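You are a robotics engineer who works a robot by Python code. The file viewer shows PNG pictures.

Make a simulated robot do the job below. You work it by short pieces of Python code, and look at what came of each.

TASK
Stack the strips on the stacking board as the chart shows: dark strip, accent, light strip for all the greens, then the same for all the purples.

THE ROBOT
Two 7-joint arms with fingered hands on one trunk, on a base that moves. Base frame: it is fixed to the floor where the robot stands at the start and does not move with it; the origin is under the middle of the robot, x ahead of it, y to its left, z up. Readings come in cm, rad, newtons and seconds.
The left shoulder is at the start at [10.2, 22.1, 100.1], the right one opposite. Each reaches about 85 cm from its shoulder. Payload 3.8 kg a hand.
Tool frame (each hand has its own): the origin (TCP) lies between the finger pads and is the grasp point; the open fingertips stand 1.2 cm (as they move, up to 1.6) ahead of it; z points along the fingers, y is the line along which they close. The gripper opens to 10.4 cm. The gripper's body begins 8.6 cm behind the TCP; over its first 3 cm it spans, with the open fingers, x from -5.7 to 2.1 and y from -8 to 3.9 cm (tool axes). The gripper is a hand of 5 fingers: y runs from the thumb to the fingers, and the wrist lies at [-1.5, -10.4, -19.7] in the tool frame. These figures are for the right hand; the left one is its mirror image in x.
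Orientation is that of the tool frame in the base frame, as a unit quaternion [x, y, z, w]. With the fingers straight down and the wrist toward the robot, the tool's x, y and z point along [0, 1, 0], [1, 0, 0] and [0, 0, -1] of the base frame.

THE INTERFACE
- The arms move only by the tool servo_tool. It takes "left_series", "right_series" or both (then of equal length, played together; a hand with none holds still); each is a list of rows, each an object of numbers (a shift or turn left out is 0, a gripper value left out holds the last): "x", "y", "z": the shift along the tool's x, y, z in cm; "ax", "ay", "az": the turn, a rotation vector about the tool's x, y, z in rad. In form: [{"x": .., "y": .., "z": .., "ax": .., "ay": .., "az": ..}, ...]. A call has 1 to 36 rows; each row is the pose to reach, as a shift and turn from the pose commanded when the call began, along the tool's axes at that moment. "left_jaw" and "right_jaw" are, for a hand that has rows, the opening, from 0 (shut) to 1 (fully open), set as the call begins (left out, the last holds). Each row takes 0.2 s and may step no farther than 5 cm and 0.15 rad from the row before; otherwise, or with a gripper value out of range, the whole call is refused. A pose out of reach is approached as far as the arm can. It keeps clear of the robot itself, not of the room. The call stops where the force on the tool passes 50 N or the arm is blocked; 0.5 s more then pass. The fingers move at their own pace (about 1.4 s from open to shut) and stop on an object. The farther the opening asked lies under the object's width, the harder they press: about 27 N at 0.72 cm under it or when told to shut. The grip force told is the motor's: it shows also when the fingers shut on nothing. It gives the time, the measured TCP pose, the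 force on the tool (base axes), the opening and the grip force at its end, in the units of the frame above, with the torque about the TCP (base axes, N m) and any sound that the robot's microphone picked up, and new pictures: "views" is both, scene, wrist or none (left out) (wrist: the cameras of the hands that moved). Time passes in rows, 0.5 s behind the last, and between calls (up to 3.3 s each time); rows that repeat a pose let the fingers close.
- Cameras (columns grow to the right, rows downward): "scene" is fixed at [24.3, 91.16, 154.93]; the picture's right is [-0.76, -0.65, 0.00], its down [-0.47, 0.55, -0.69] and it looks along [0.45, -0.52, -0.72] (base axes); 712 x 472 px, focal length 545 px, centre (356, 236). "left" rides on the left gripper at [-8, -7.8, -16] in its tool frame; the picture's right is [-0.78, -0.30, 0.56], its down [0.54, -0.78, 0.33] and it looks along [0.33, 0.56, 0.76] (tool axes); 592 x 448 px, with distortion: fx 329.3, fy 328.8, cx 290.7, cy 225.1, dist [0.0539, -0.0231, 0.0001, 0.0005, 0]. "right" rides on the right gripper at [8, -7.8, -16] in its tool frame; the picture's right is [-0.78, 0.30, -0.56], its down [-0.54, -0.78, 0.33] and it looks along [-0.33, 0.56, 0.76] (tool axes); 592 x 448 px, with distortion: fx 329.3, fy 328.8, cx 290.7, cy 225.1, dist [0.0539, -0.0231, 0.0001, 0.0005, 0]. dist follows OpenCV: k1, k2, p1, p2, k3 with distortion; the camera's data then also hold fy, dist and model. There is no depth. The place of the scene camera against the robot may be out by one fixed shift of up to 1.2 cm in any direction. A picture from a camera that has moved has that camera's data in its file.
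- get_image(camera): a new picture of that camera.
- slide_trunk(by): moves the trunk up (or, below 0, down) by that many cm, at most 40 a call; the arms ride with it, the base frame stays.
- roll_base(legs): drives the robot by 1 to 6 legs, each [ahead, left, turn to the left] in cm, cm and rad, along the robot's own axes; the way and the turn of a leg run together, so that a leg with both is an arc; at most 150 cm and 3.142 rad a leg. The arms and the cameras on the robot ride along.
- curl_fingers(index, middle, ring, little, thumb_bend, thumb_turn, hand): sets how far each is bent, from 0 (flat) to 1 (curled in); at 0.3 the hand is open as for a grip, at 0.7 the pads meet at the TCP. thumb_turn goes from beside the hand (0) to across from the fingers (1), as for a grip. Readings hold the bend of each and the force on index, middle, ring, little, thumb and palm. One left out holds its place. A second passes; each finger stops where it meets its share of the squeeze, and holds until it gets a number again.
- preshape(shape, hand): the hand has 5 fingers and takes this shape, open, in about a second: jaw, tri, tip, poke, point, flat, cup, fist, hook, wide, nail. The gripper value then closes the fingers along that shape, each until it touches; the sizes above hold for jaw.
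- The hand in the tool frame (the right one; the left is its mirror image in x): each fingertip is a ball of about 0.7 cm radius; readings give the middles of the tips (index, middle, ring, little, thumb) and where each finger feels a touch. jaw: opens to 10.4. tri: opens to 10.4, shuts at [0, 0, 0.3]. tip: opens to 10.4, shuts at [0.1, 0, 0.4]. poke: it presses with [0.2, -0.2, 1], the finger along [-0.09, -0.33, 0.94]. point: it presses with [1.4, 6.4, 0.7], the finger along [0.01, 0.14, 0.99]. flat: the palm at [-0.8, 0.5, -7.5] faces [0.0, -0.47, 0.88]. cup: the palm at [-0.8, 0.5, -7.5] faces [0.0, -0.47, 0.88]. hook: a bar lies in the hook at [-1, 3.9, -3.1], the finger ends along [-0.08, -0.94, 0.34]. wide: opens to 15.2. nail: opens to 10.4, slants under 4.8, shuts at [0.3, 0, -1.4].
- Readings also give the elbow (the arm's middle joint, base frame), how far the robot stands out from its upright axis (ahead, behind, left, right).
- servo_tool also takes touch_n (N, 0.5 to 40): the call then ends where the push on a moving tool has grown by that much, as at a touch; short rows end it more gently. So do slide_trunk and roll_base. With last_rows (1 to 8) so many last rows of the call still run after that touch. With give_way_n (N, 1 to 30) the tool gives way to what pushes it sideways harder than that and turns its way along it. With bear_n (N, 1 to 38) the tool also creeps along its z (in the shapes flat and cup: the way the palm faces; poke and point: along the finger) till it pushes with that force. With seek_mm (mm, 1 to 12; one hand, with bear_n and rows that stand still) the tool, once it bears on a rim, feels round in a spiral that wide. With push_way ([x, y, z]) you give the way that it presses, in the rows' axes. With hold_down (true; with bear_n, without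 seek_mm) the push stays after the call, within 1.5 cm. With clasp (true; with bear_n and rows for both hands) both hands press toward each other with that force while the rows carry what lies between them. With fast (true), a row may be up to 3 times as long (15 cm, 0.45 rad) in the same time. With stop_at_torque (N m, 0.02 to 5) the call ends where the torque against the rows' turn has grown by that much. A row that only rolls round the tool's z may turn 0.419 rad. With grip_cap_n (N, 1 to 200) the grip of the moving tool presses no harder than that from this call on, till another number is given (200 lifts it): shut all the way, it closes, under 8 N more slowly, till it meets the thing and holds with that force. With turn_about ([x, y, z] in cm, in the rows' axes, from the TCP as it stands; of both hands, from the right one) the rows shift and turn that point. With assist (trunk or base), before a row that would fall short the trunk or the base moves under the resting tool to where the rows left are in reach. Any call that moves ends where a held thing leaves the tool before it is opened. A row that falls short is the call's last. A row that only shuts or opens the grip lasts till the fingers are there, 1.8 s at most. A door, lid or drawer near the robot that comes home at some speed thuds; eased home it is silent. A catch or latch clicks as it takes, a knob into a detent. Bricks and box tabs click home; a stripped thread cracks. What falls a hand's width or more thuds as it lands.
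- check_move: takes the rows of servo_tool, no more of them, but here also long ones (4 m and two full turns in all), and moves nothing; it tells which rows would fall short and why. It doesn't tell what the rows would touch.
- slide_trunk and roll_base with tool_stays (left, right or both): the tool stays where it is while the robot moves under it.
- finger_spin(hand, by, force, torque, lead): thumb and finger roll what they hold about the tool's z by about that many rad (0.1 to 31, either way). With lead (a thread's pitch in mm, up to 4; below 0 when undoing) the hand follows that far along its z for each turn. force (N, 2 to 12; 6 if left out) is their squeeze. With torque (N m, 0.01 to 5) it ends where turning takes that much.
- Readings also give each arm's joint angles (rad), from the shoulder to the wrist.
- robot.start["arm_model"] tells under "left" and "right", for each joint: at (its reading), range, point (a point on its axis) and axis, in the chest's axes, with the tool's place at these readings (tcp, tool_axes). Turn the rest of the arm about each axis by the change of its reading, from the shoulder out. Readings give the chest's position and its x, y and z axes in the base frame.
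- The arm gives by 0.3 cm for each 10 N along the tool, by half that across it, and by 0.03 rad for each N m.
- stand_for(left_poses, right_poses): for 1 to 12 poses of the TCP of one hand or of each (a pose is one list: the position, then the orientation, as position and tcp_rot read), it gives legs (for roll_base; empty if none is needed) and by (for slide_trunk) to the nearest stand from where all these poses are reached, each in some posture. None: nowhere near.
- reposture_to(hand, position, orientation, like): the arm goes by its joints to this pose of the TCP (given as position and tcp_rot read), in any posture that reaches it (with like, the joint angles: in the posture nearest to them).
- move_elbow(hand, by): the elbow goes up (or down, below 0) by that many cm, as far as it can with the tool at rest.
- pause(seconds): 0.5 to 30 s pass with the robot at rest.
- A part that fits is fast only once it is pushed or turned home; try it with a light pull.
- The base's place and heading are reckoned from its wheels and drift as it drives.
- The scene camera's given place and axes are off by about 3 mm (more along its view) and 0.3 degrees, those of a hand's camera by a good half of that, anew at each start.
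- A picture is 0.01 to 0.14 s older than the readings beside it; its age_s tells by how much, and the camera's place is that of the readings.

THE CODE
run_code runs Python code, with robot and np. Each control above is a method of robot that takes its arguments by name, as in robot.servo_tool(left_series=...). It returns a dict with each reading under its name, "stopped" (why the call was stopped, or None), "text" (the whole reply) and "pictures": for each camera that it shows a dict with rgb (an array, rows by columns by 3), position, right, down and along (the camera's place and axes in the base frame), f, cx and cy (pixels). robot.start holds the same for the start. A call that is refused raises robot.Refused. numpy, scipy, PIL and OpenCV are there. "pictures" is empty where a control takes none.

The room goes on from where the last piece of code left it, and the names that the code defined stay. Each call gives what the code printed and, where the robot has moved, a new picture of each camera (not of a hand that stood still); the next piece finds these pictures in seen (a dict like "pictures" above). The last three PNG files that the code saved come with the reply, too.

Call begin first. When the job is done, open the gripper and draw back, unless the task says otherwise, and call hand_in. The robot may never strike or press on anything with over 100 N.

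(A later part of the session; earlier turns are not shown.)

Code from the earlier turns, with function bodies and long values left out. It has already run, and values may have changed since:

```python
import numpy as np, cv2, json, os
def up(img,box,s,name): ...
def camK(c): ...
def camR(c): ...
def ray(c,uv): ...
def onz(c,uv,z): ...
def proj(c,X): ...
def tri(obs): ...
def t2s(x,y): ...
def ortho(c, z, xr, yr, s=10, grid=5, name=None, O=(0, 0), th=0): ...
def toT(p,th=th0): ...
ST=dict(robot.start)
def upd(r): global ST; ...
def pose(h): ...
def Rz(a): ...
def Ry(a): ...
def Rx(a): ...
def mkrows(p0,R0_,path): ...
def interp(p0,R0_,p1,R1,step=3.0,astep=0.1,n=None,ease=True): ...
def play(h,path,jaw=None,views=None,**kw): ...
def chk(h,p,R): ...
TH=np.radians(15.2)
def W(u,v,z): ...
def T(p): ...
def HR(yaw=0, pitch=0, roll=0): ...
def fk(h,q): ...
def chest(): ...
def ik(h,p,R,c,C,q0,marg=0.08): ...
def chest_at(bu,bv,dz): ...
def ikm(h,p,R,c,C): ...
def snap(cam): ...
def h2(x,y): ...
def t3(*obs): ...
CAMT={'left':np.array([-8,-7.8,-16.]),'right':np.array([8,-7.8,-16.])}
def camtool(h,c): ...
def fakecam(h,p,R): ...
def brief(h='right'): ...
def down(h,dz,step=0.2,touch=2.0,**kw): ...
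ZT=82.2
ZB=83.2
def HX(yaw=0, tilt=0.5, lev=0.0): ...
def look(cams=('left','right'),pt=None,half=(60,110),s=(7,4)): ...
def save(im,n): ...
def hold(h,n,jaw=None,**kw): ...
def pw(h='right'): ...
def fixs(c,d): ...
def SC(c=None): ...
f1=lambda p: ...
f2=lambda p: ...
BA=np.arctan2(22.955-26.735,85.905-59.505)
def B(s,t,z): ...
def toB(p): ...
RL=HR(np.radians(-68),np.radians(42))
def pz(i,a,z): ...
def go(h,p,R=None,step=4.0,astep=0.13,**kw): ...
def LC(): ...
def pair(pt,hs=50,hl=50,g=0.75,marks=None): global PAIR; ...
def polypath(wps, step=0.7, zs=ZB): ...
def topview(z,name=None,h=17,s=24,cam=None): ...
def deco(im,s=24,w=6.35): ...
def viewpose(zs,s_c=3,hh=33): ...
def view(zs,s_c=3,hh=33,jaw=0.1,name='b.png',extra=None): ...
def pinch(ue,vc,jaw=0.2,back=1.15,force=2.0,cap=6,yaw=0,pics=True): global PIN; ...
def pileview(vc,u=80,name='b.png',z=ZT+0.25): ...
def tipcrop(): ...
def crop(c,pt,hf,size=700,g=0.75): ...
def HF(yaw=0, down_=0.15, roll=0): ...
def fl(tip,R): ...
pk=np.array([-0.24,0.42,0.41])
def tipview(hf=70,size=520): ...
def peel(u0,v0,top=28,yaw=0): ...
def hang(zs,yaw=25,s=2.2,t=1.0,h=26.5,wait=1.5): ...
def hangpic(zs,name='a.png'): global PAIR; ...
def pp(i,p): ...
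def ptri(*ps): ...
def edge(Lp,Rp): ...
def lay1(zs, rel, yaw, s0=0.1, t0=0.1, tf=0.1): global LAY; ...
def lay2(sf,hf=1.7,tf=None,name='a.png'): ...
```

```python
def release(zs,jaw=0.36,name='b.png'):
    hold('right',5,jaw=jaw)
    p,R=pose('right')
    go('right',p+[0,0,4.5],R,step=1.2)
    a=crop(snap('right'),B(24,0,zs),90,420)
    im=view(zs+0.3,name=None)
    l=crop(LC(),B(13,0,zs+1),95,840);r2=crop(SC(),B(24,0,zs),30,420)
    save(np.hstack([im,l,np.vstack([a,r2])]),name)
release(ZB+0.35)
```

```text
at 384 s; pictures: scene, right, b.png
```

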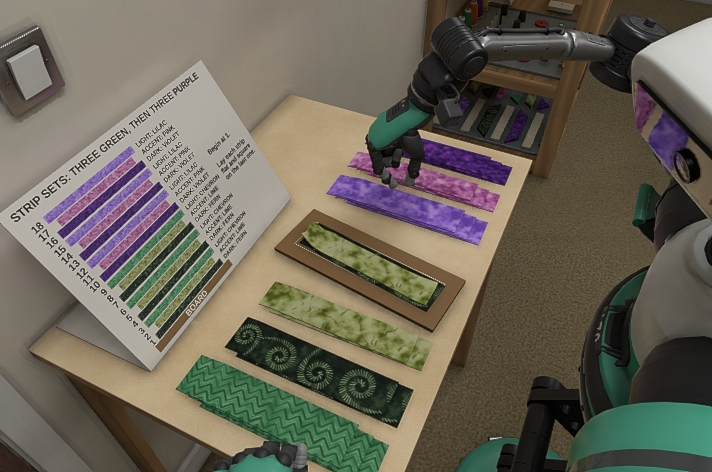

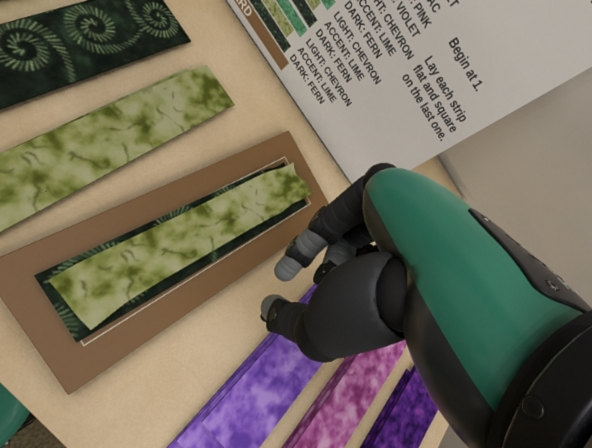

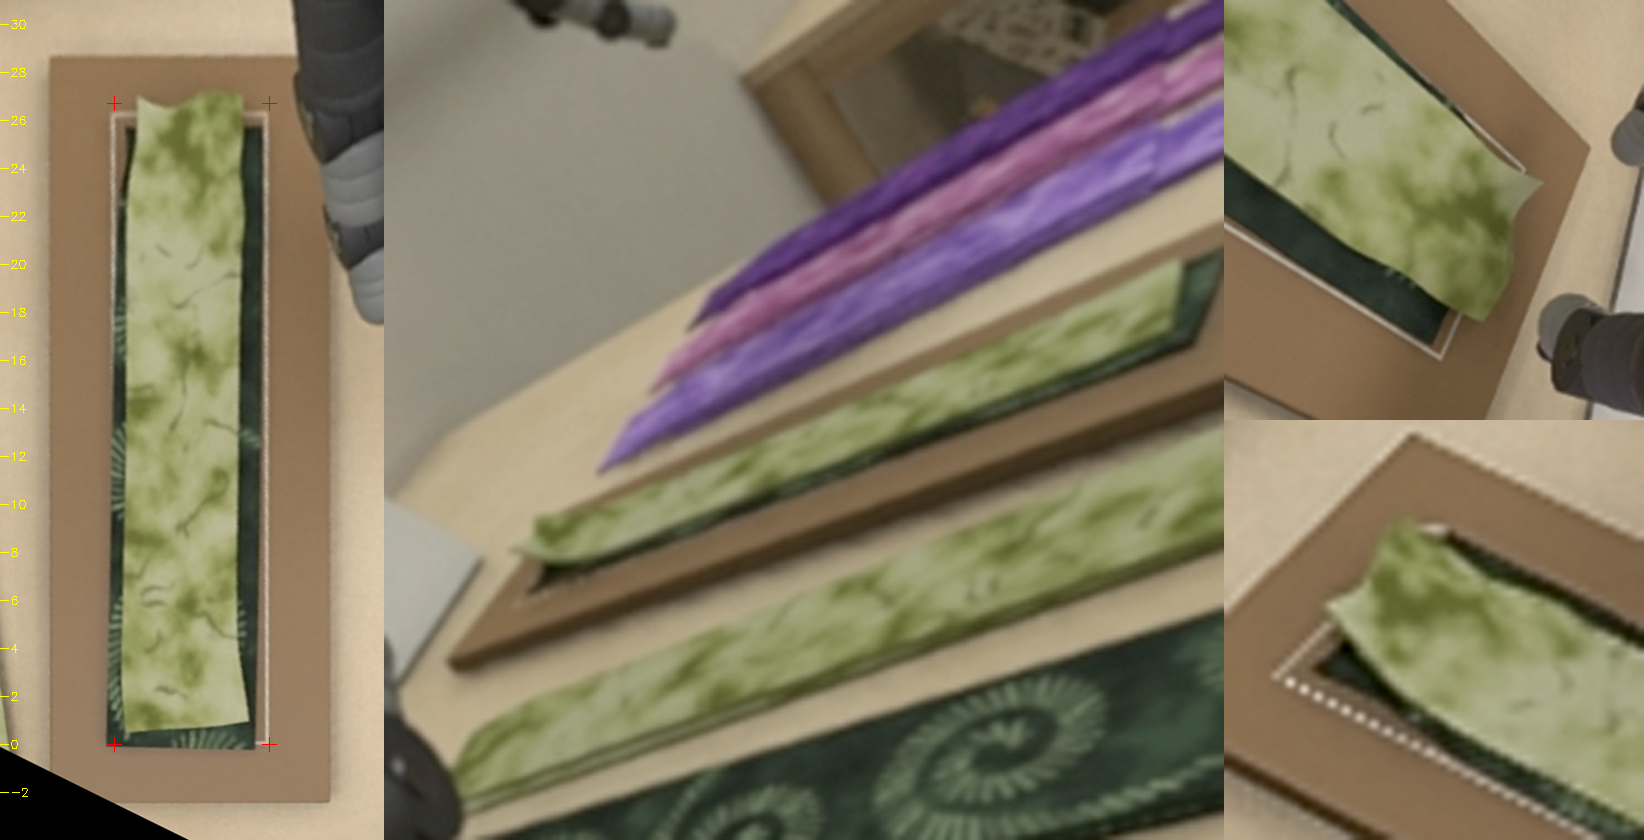

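```python
PL=W(52,80,102)-RL@CAMT['left'];go('left',PL,RL)
def pinch(ue,vc,jaw=0.28,back=1.55,force=2.0,cap=6,yaw=0,close=(0.11,0.02),name='a.png'):
    global PIN
    R=HX(yaw,0.35,0.025)
    go('right',W(ue-back-4,vc+0.1,94),R,jaw=jaw)
    c=snap('right');ov=ortho(c,ZT+0.25,(ue-7,ue+3),(vc-5,vc+5),40,grid=1,th=TH);ov=(255*(ov/255.)**0.7).astype(np.uint8)
    tg=W(ue-back,vc+0.1,84.5)
    go('right',tg,R,step=3)
    if np.linalg.norm((tg-pose('right')[0])[:2])>0.13: go('right',tg,R)
    down('right',1.7,0.12,1.5)
    hold('right',3,bear_n=force,push_way=pw());brief();ims=[ov,tipview(70,400)]
    for jw in close:
        hold('right',4,jaw=jw,bear_n=force,push_way=pw(),grip_cap_n=cap);brief()
    ims.append(tipview(70,400))
    p0=T(pose('right')[0]);PIN=dict(p=p0,ue=ue,vc=vc)
    go('right',W(p0[0]-0.4,p0[1],p0[2]+1.2),R,step=0.5)
    go('right',W(p0[0]-2.0,p0[1],p0[2]+4.5),R,step=1.2);brief();ims.append(tipview(100,400))
    save(np.hstack(ims),name)
pinch(88.2,54.85,jaw=0.26)
```

```text
STOPPED: stopped in row 13 (right hand): the force on the tool changed by as much as was asked; the commanded pose now lies on the row's line, as far along as the tool got
right pos [86.72 54.91 83.35] F [-0.3, -0.5, 1.7] w 2.81 gf 0.1 ff [0.0, 0.1, 0.0, 0.0, 0.0, 0.0] tips [-0.01, 1.97, 0.41] [0.01, -2.1, 0.31] t 394.7
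right pos [86.67 54.94 83.33] F [-0.3, 0.3, 2.3] w 0.95 gf 1.1 ff [0.0, 0.0, 0.0, 0.0, 0.0, 0.1] tips [0.11, 0.69, 0.29] [0.0, -1.19, 0.2] t 396.2
right pos [86.68 54.96 83.36] F [-0.4, 0.3, 2.1] w 0.71 gf 6.0 ff [0.1, 0.1, 0.0, 0.1, 0.1, 0.0] tips [0.16, 0.43, 0.33] [-0.02, -1.09, 0.2] t 397.3
right pos [84.73 54.98 87.99] F [0.9, -0.3, -1.1] w 0.72 gf 6.2 ff [0.0, 0.1, 0.1, 0.0, 0.1, 0.1] tips [0.16, 0.43, 0.33] [-0.02, -1.09, 0.2] t 399.6
at 400 s; pictures: scene, right, left, a.png
```

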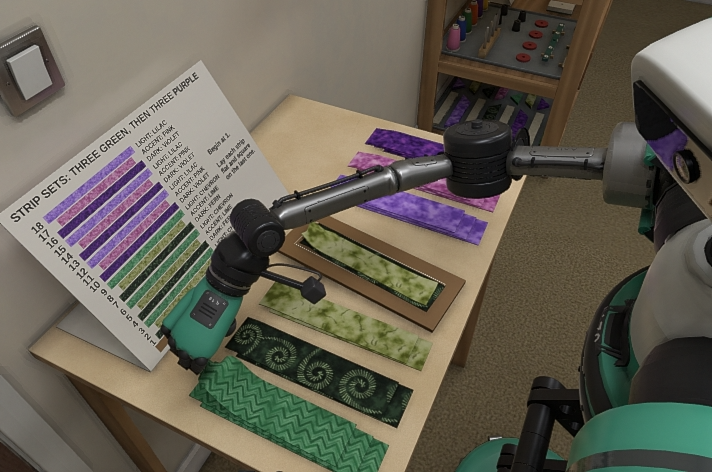

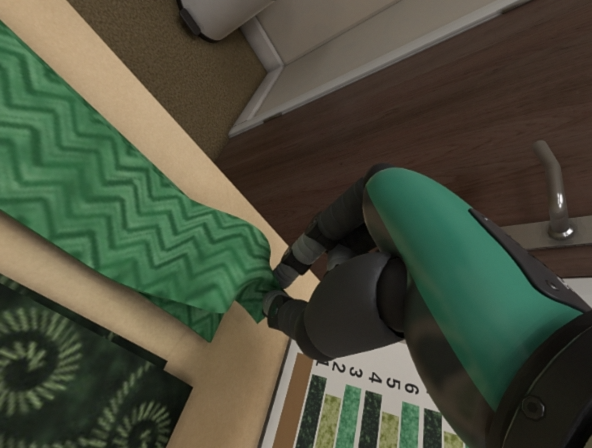

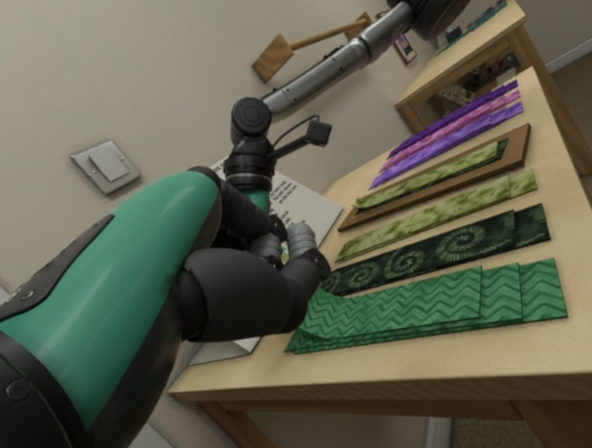

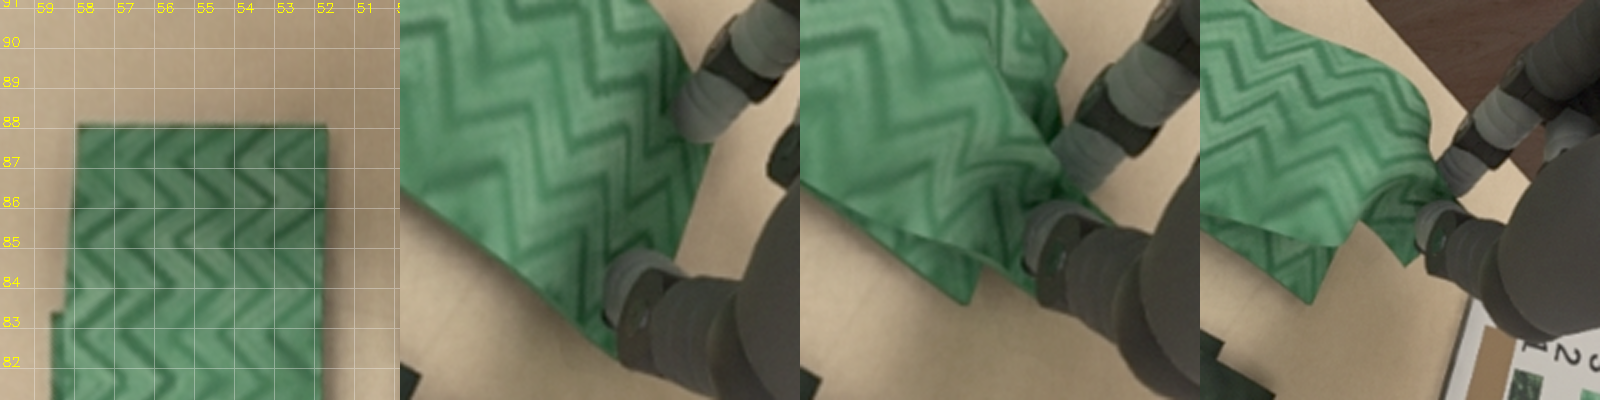

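```python
peel(PIN['p'][0],PIN['p'][1]);brief()
ZS=ZB+0.75
hang(ZS,yaw=5,s=1.6,t=0.3,h=26.0,wait=2)
```

```text
right pos [ 65.22  55.09 110.43] F [-0.5, 0.1, -0.4] w 0.72 gf 6.2 ff [0.0, 0.0, 0.0, 0.0, 0.0, 0.0] tips [0.16, 0.43, 0.33] [-0.02, -1.09, 0.2] t 405.1
TCP [  1.51   0.3  110.  ]
at 414 s; pictures: scene, right, a.png
```

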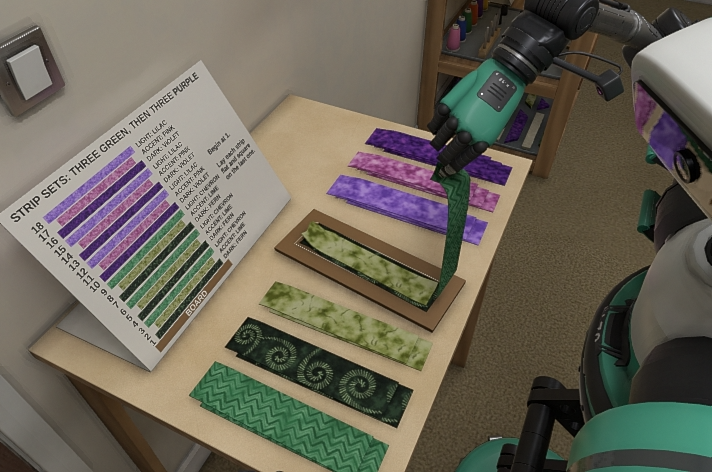

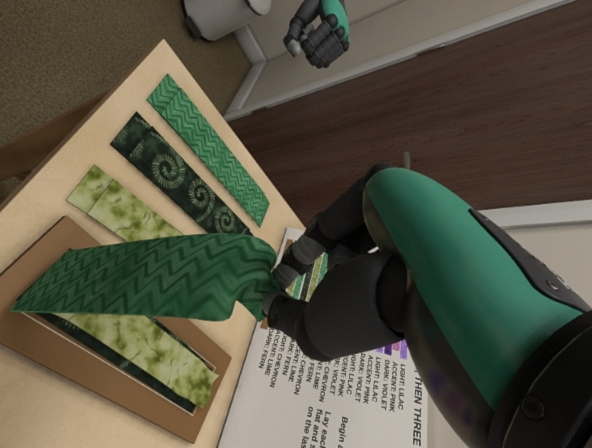

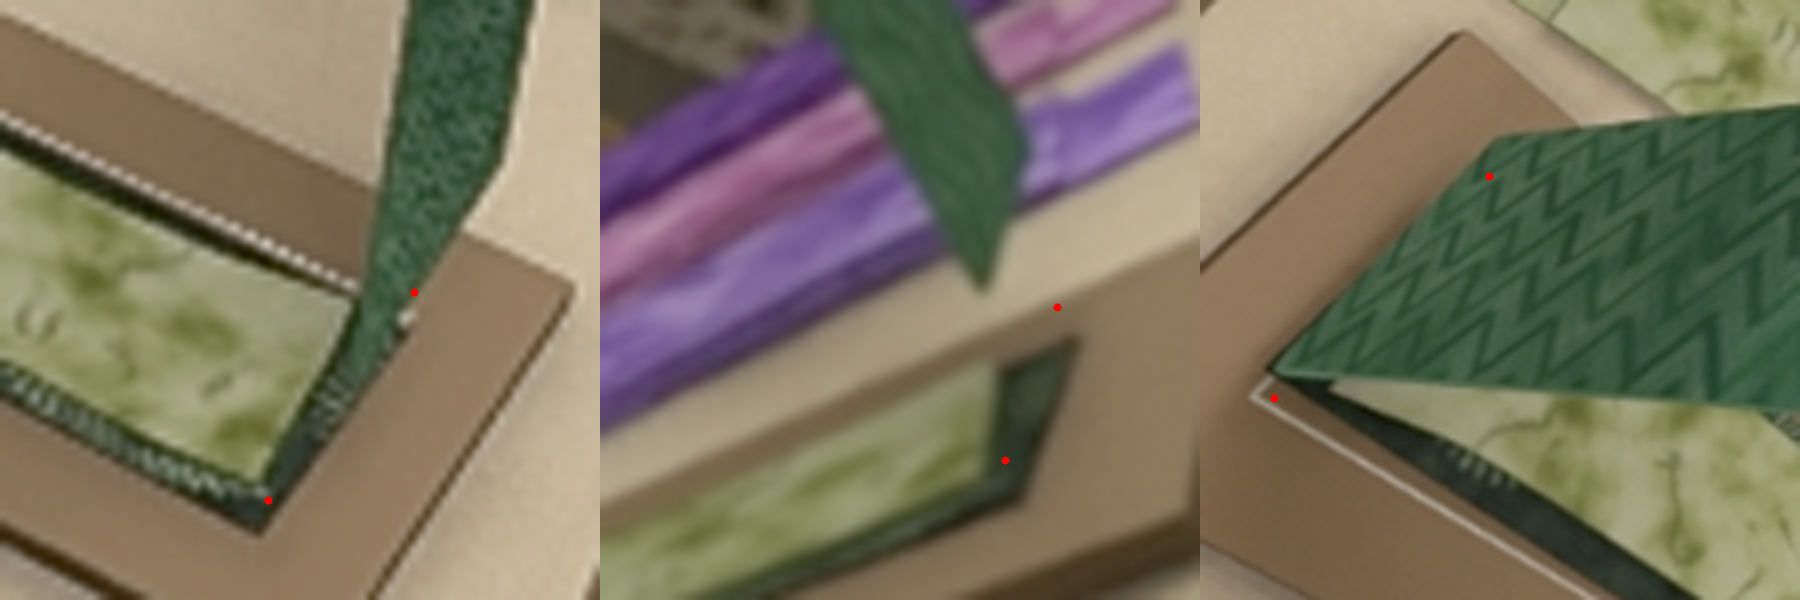

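```python
m,tw=edge([None,(988,294),(1490,137)],[(503,165),(1032,150),(1275,375)])
```

```text
L [-1.22  3.07 86.63] [ 2.4 -0.5  2.9  1.3] R [-1.03 -3.71 87.17] [-1.6  4.   0.7 -3.9 -0.   5.7]
mid [-1.13 -0.32 86.9 ] twist -1.6 width 6.81 rel [ -2.64  -0.62 -23.1 ]
at 414 s; pictures: none, as the robot has not moved
```

```python
upd(robot.pause(seconds=2))
LOFF=np.array([0.,0.]);l=LC()
BC=np.array([B(-2.5,5.85,ZB),B(-2.5,-5.8,ZB),B(29,5.85,ZB)])
ims=[]
for q in BC:
    uv=proj(l,q)[0];x0,y0=(uv-12).astype(int)
    im=cv2.resize((255*(l['rgb'][y0:y0+25,x0:x0+25]/255.)**0.6).astype(np.uint8),(300,300),interpolation=cv2.INTER_CUBIC)
    cv2.circle(im,(int((uv[0]-x0+.5)*12),int((uv[1]-y0+.5)*12)),3,(255,0,0),-1);ims.append(im)
save(np.hstack(ims),'b.png')
LOFF=np.array([3.8,1.3]);hangpic(ZS)
```

```text
TCP [  1.51   0.29 109.99]
at 419 s; pictures: scene, b.png, a.png
```

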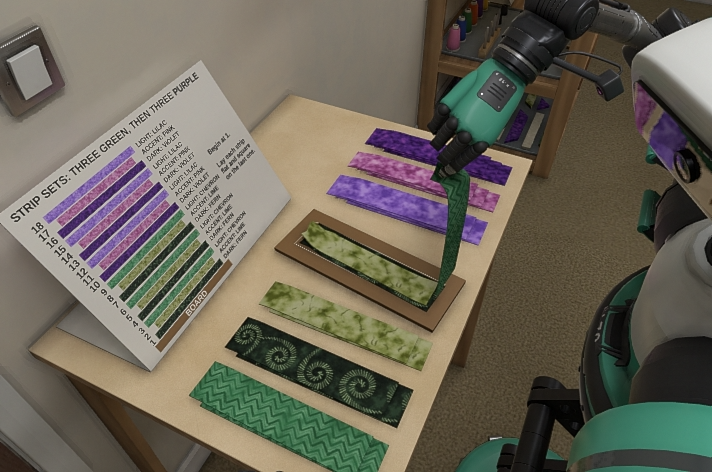

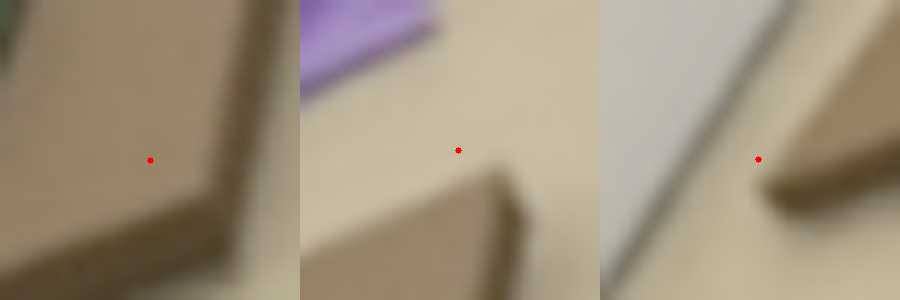

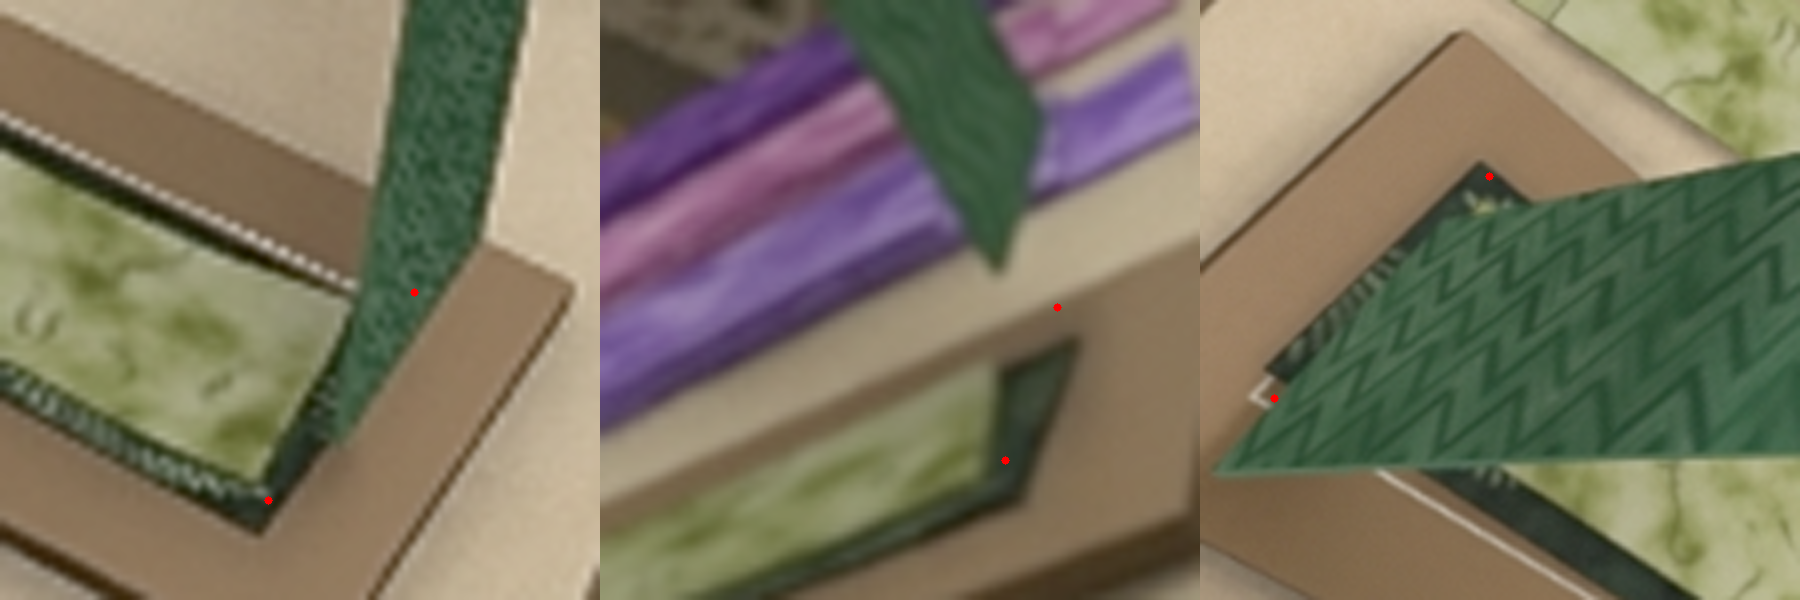

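```python
def burst(cam,n):
    out=[]
    for i in range(n):
        r=robot.get_image(camera=cam);c=r['pictures'][cam];out.append((r.get('time_s'),c))
    return out
bs=burst('right',16)
print([round(b[0]-b[1]['age_s'],2) if b[0] else None for b in bs])
def greenmask(im):
    im=im.astype(float);return (im[...,1]>1.35*im[...,0])&(im[...,1]>45)
for t_,c in bs:
    col=greenmask(c['rgb'])[:,75];ys=np.where(col[225:345])[0]+225
    m_=greenmask(c['rgb'])[290:345,0:60];yy,xx=np.nonzero(m_);i=np.argmin(xx-0.3*yy)
    print(t_,xx[i],yy[i]+290,end=' | ')
```

```text
[None, None, None, None, None, None, None, None, None, None, None, None, None, None, None, None]
None 6 325 | None 15 311 | None 20 299 | None 13 308 | None 5 324 | None 11 318 | None 19 300 | None 17 301 | None 7 318 | None 8 323 | None 19 299 | None 10 313 | None 6 325 | None 16 310 | None 16 302 | None 6 321 |
at 426 s; pictures: none, as the robot has not moved
```

```python
LOFF=np.array([4.2,2.4])
PAIR[1][0]['cx']+=0.4;PAIR[1][0]['cy']+=1.1
m,tw=edge([None,(994,284),(1471,177)],[None,(1040,135),(1245,423)])
rel=m-toB(pose('right')[0])
def touchdown(zs,rel,yaw,s0=0.3,t0=0.1,tf=0.1,over=0.25,pic=True):
    global LAY
    H=-rel[2]+0.15;sh=s0-rel[0];th_=t0-rel[1];o=-rel[0]
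    LAY=dict(zs=zs,H=H,s0=s0,th=th_,yaw=yaw,tf=tf,o=o,sh=sh)
    go('right',B(sh,th_,zs+H+0.7),HX(BA+np.radians(yaw),0.45,0.025),step=0.35,astep=0.025)
    play('right',polypath([(sh+0.2,th_,H-over,yaw,0.45)],0.04,zs))
    if pic: hangpic(zs)
def lay1b():
    zs,H,s0,th_,yaw,tf,o,sh=[LAY[k] for k in ('zs','H','s0','th','yaw','tf','o','sh')]
    tt=lambda f:th_+(tf-th_)*f
    play('right',polypath([(sh+1.0,th_,H-0.65,yaw,0.45),(s0+o*0.8+2.5,th_,H-1.5,yaw,0.45),(s0+o*0.6+5.2,tt(0.1),H-3.1,yaw*0.95,0.45),(s0+o*0.4+8.6,tt(0.25),H-5.4,yaw*0.8,0.45)],0.6,zs))
touchdown(ZS,rel,5,s0=0.5)
```

```text
L [-1.01  2.09 86.63] [ 1.4 -0.3  1.8  0.8] R [-0.92 -4.27 86.88] [ 0.8 -0.2  1.3  0.4]
mid [-0.96 -1.09 86.76] twist -0.8 width 6.36 rel [ -2.47  -1.38 -23.23]
TCP [  3.23   1.4  106.96]
at 438 s; pictures: scene, right, a.png
```

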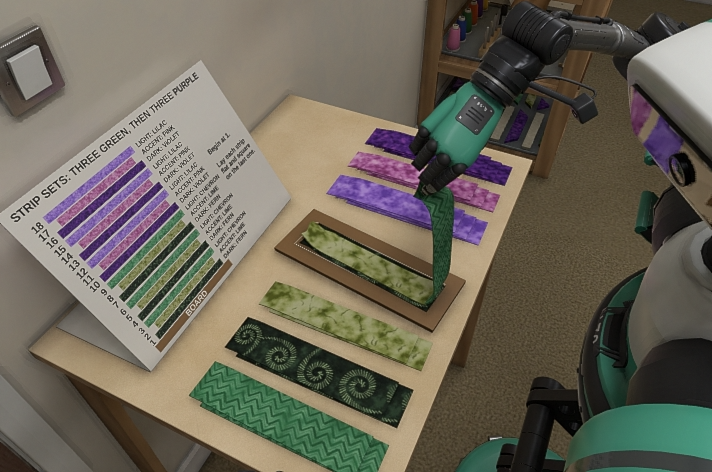

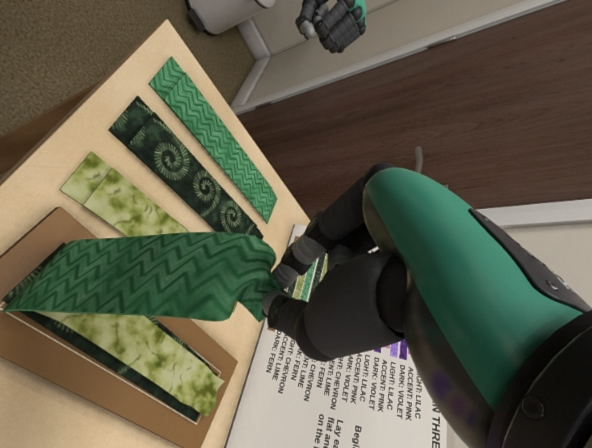

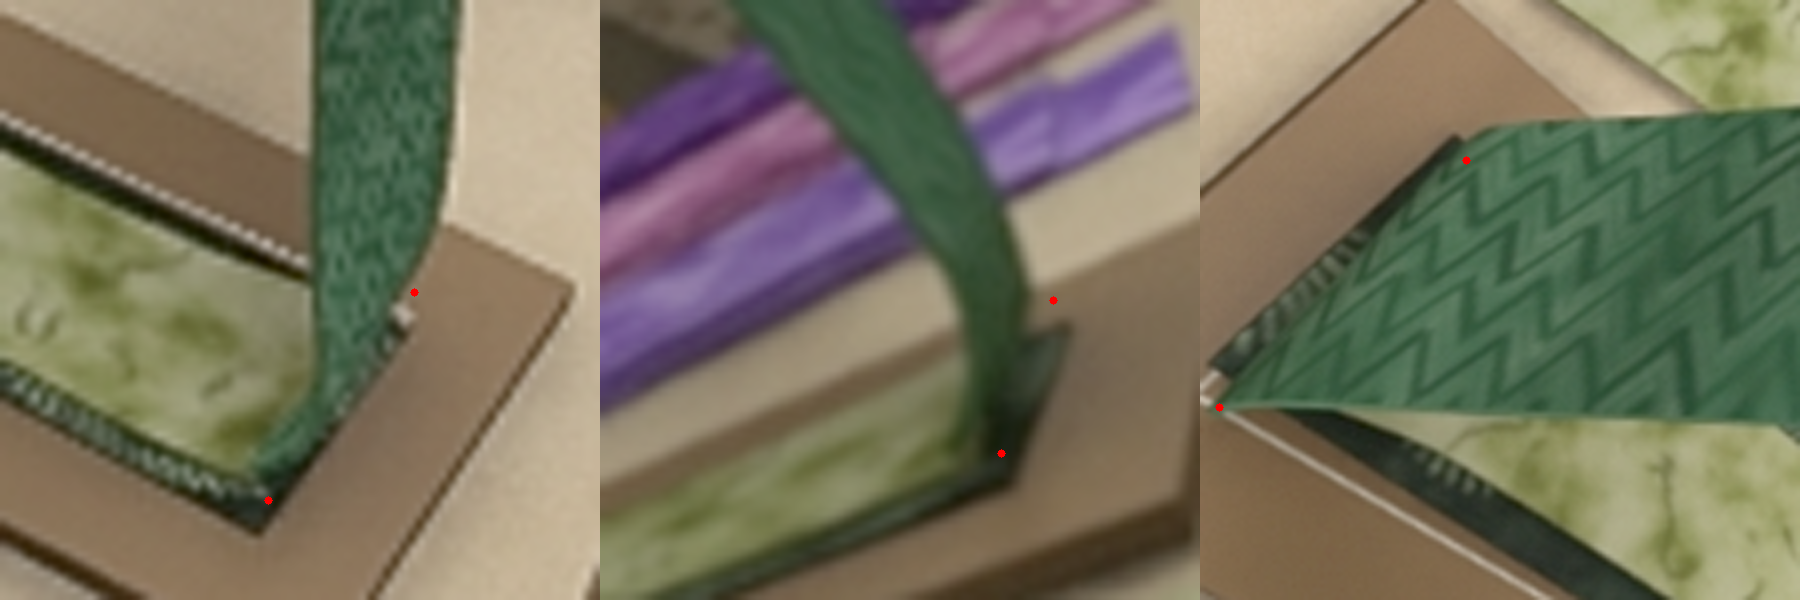

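```python
b=toB(pose('right')[0])
play('right',polypath([(b[0]+1.2,b[1],b[2]-ZS+0.1,5,0.45),(b[0]+2.4,b[1],b[2]-ZS-0.1,5,0.45)],0.3,ZS))
hangpic(ZS)
```

```text
TCP [  5.48   1.57 106.89]
at 441 s; pictures: scene, right, a.png
```

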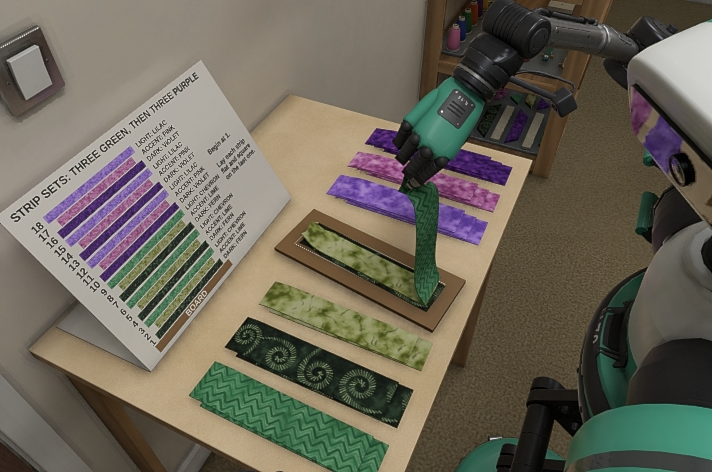

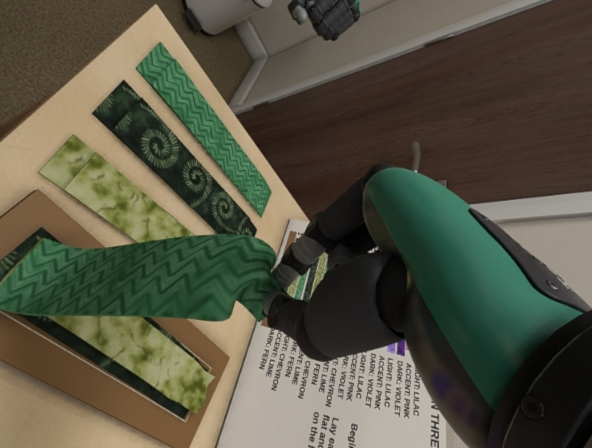

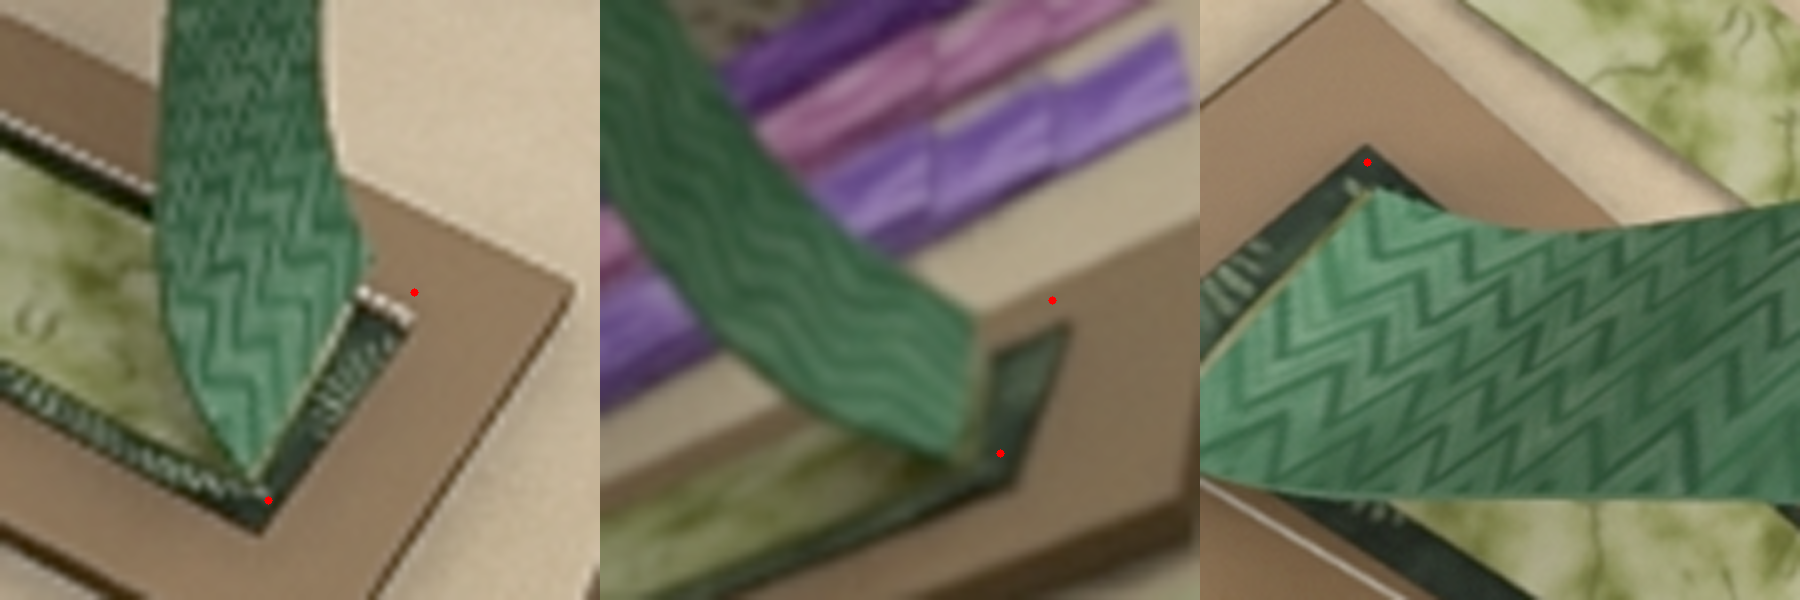

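```python
H=LAY['H']
play('right',polypath([(7.2,1.4,H-2.4,5,0.45),(9.9,1.1,H-5.0,4,0.45)],0.6,ZS))
lay2(24.7,hf=1.9)
```

```text
TCP [24.57 -0.02 85.88]
at 451 s; pictures: scene, right, a.png
```

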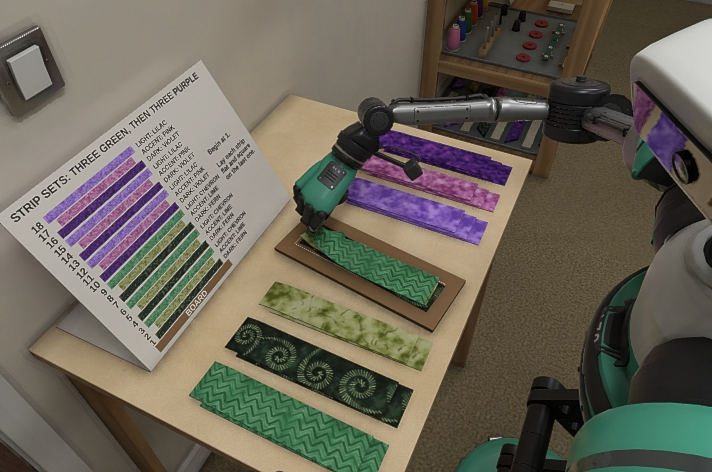

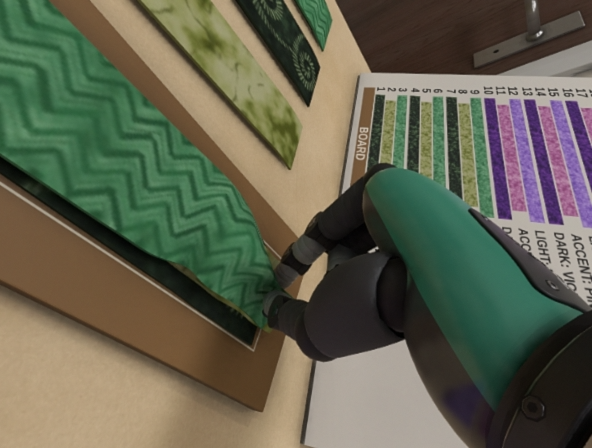

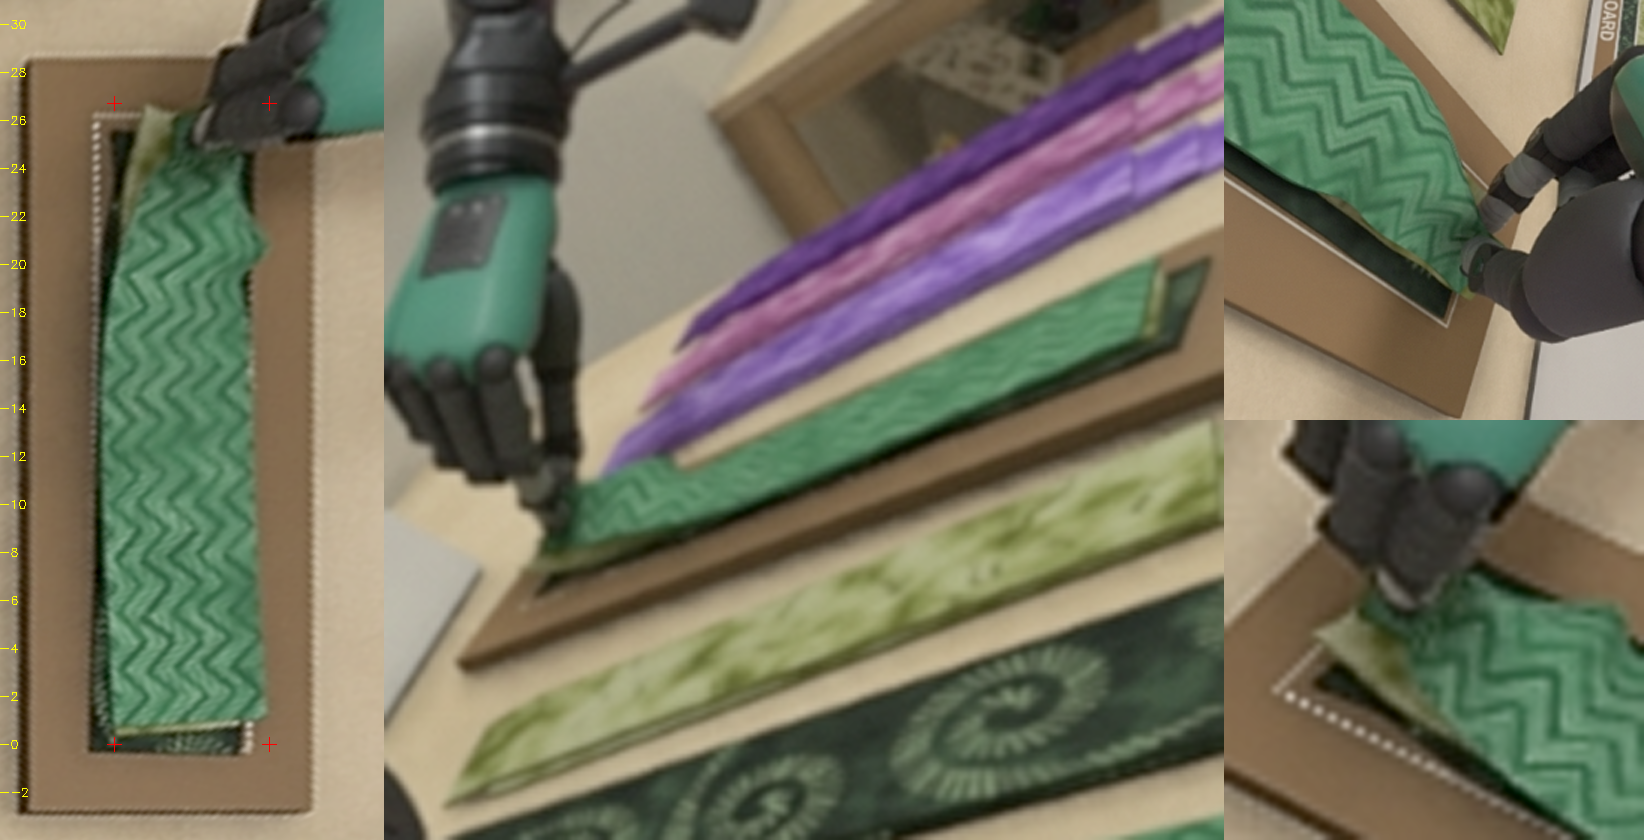

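```python
go('right',B(25.0,0.35,ZS+1.8),HX(BA+0.05,0.35,0.025),step=0.2)
release(ZS)
```

```text
at 460 s; pictures: scene, right, b.png
```

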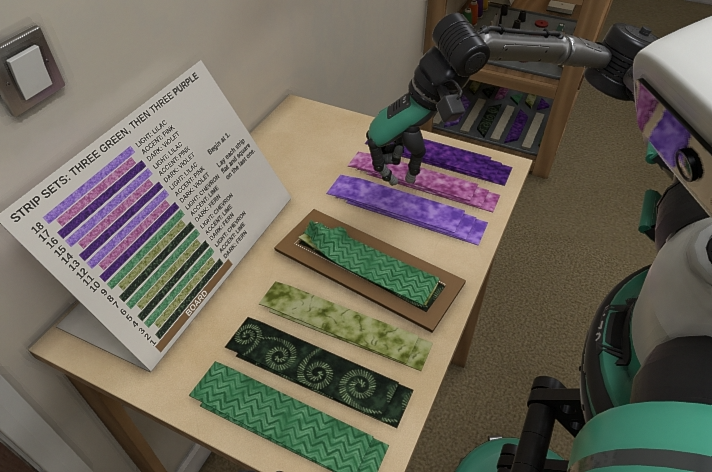

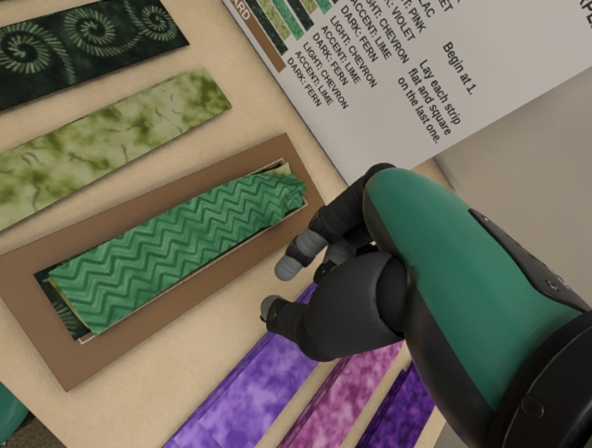

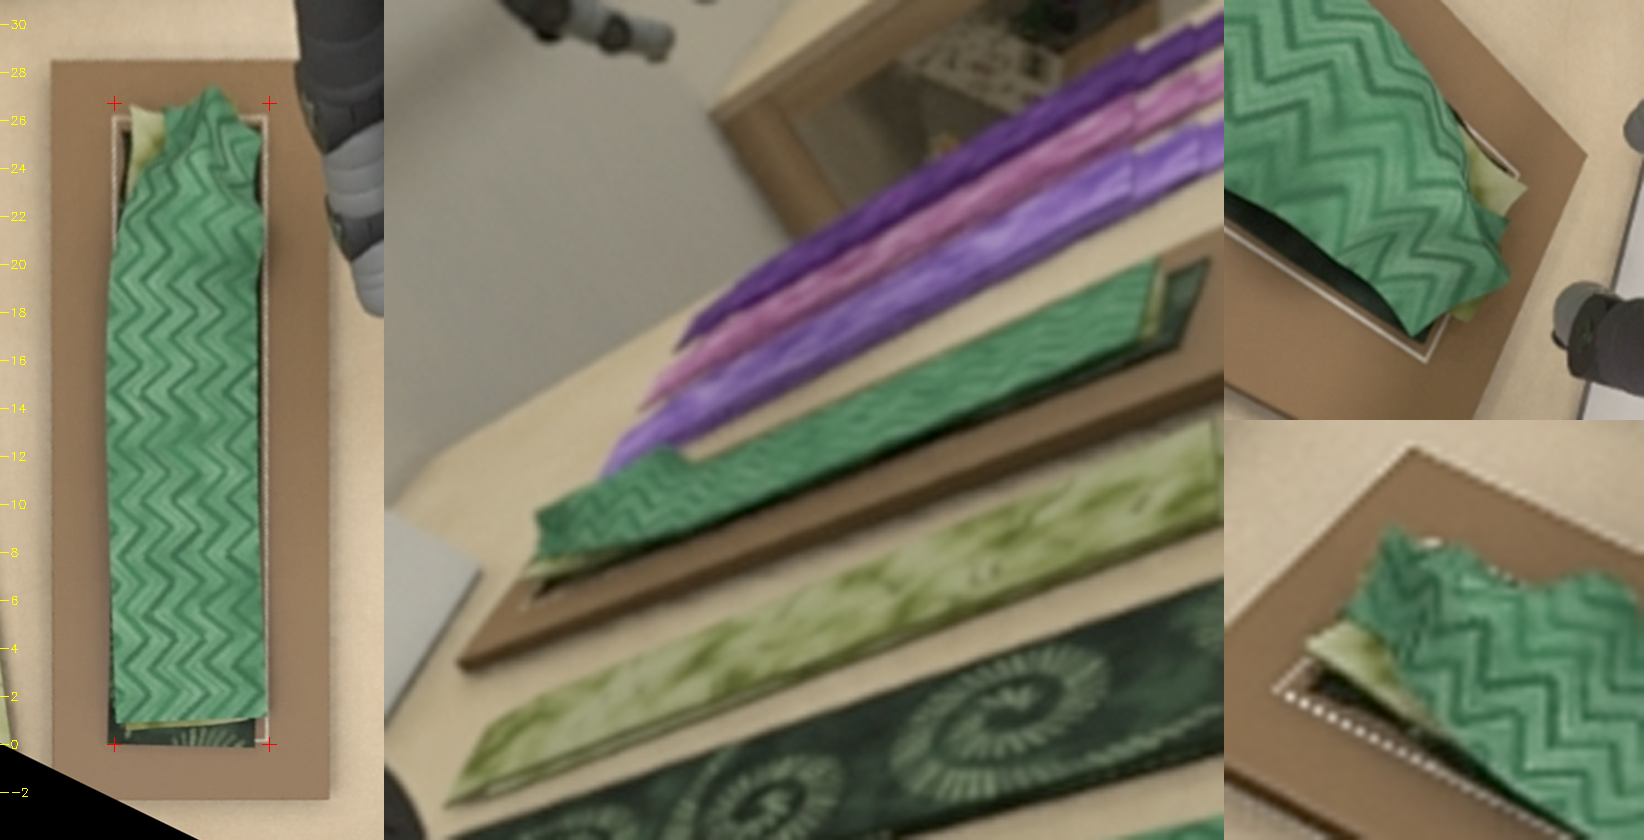

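```python
RLH=HR(np.radians(-25),0.35)
def left_in(s,t,zs):
    upd(robot.preshape(shape='poke',hand='left'))
    for pt,R_ in [(W(70,52,97),HR(np.radians(-50),0.45)),(B(s,t,zs+7)-RLH@pk,RLH)]:
        go('left',pt,R_)
    go('left',B(s,t,zs+1.6)-RLH@pk,RLH,step=2.5)
def left_out():
    go('left',pose('left')[0]+[0,0,6],step=2)
    for pt,R_ in [(W(70,52,97),HR(np.radians(-50),0.45)),(PL,RL)]: go('left',pt,R_)
    upd(robot.preshape(shape='fist',hand='left'))
ZS=ZB+1.1
RF=HX(BA,0.35,0.025)
go('right',B(22,0,ZS+9),RF,jaw=0.2)
left_in(6.5,0.1,ZS)
down('left',2.0,0.15,1.5);brief('left')
hold('left',3,bear_n=3,push_way=pw('left'),hold_down=True);print(toB(pose('left')[0]+pose('left')[1]@pk),ST['left_contact_force'])
go('right',B(18.3,0.2,ZS+2.0),RF)
down('right',2.0,0.12,1.0);brief()
a=np.hstack([crop(SC(),B(13,0,ZS),100,700),crop(snap('right'),B(22,0,ZS),140,700)]);save(a,'a.png')
```

```text
STOPPED: stopped in row 12 (left hand): the force on the tool changed by as much as was asked; the commanded pose now lies on the row's line, as far along as the tool got
left pos [65.27 26.16 84.57] F [-0.5, -0.4, 1.7] w 0.0 gf 0.0 ff [0.0, 0.0, 0.1, 0.1, 0.0, 0.1] tips [-0.26, -0.06, 0.31] [-0.6, -0.24, -4.07] t 473.6
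[ 6.18 -0.14 84.28] [-0.7, -0.8, 1.6]
STOPPED: stopped in row 14 (right hand): the force on the tool changed by as much as was asked; the commanded pose now lies on the row's line, as far along as the tool got
right pos [77.55 24.55 84.91] F [1.3, -0.7, 0.7] w 2.1 gf 0.0 ff [0.0, 0.0, 0.0, 0.0, 0.1, 0.1] tips [0.03, 1.67, 0.42] [-0.02, -1.84, 0.31] t 478.9
at 479 s; pictures: scene, right, left, a.png
```

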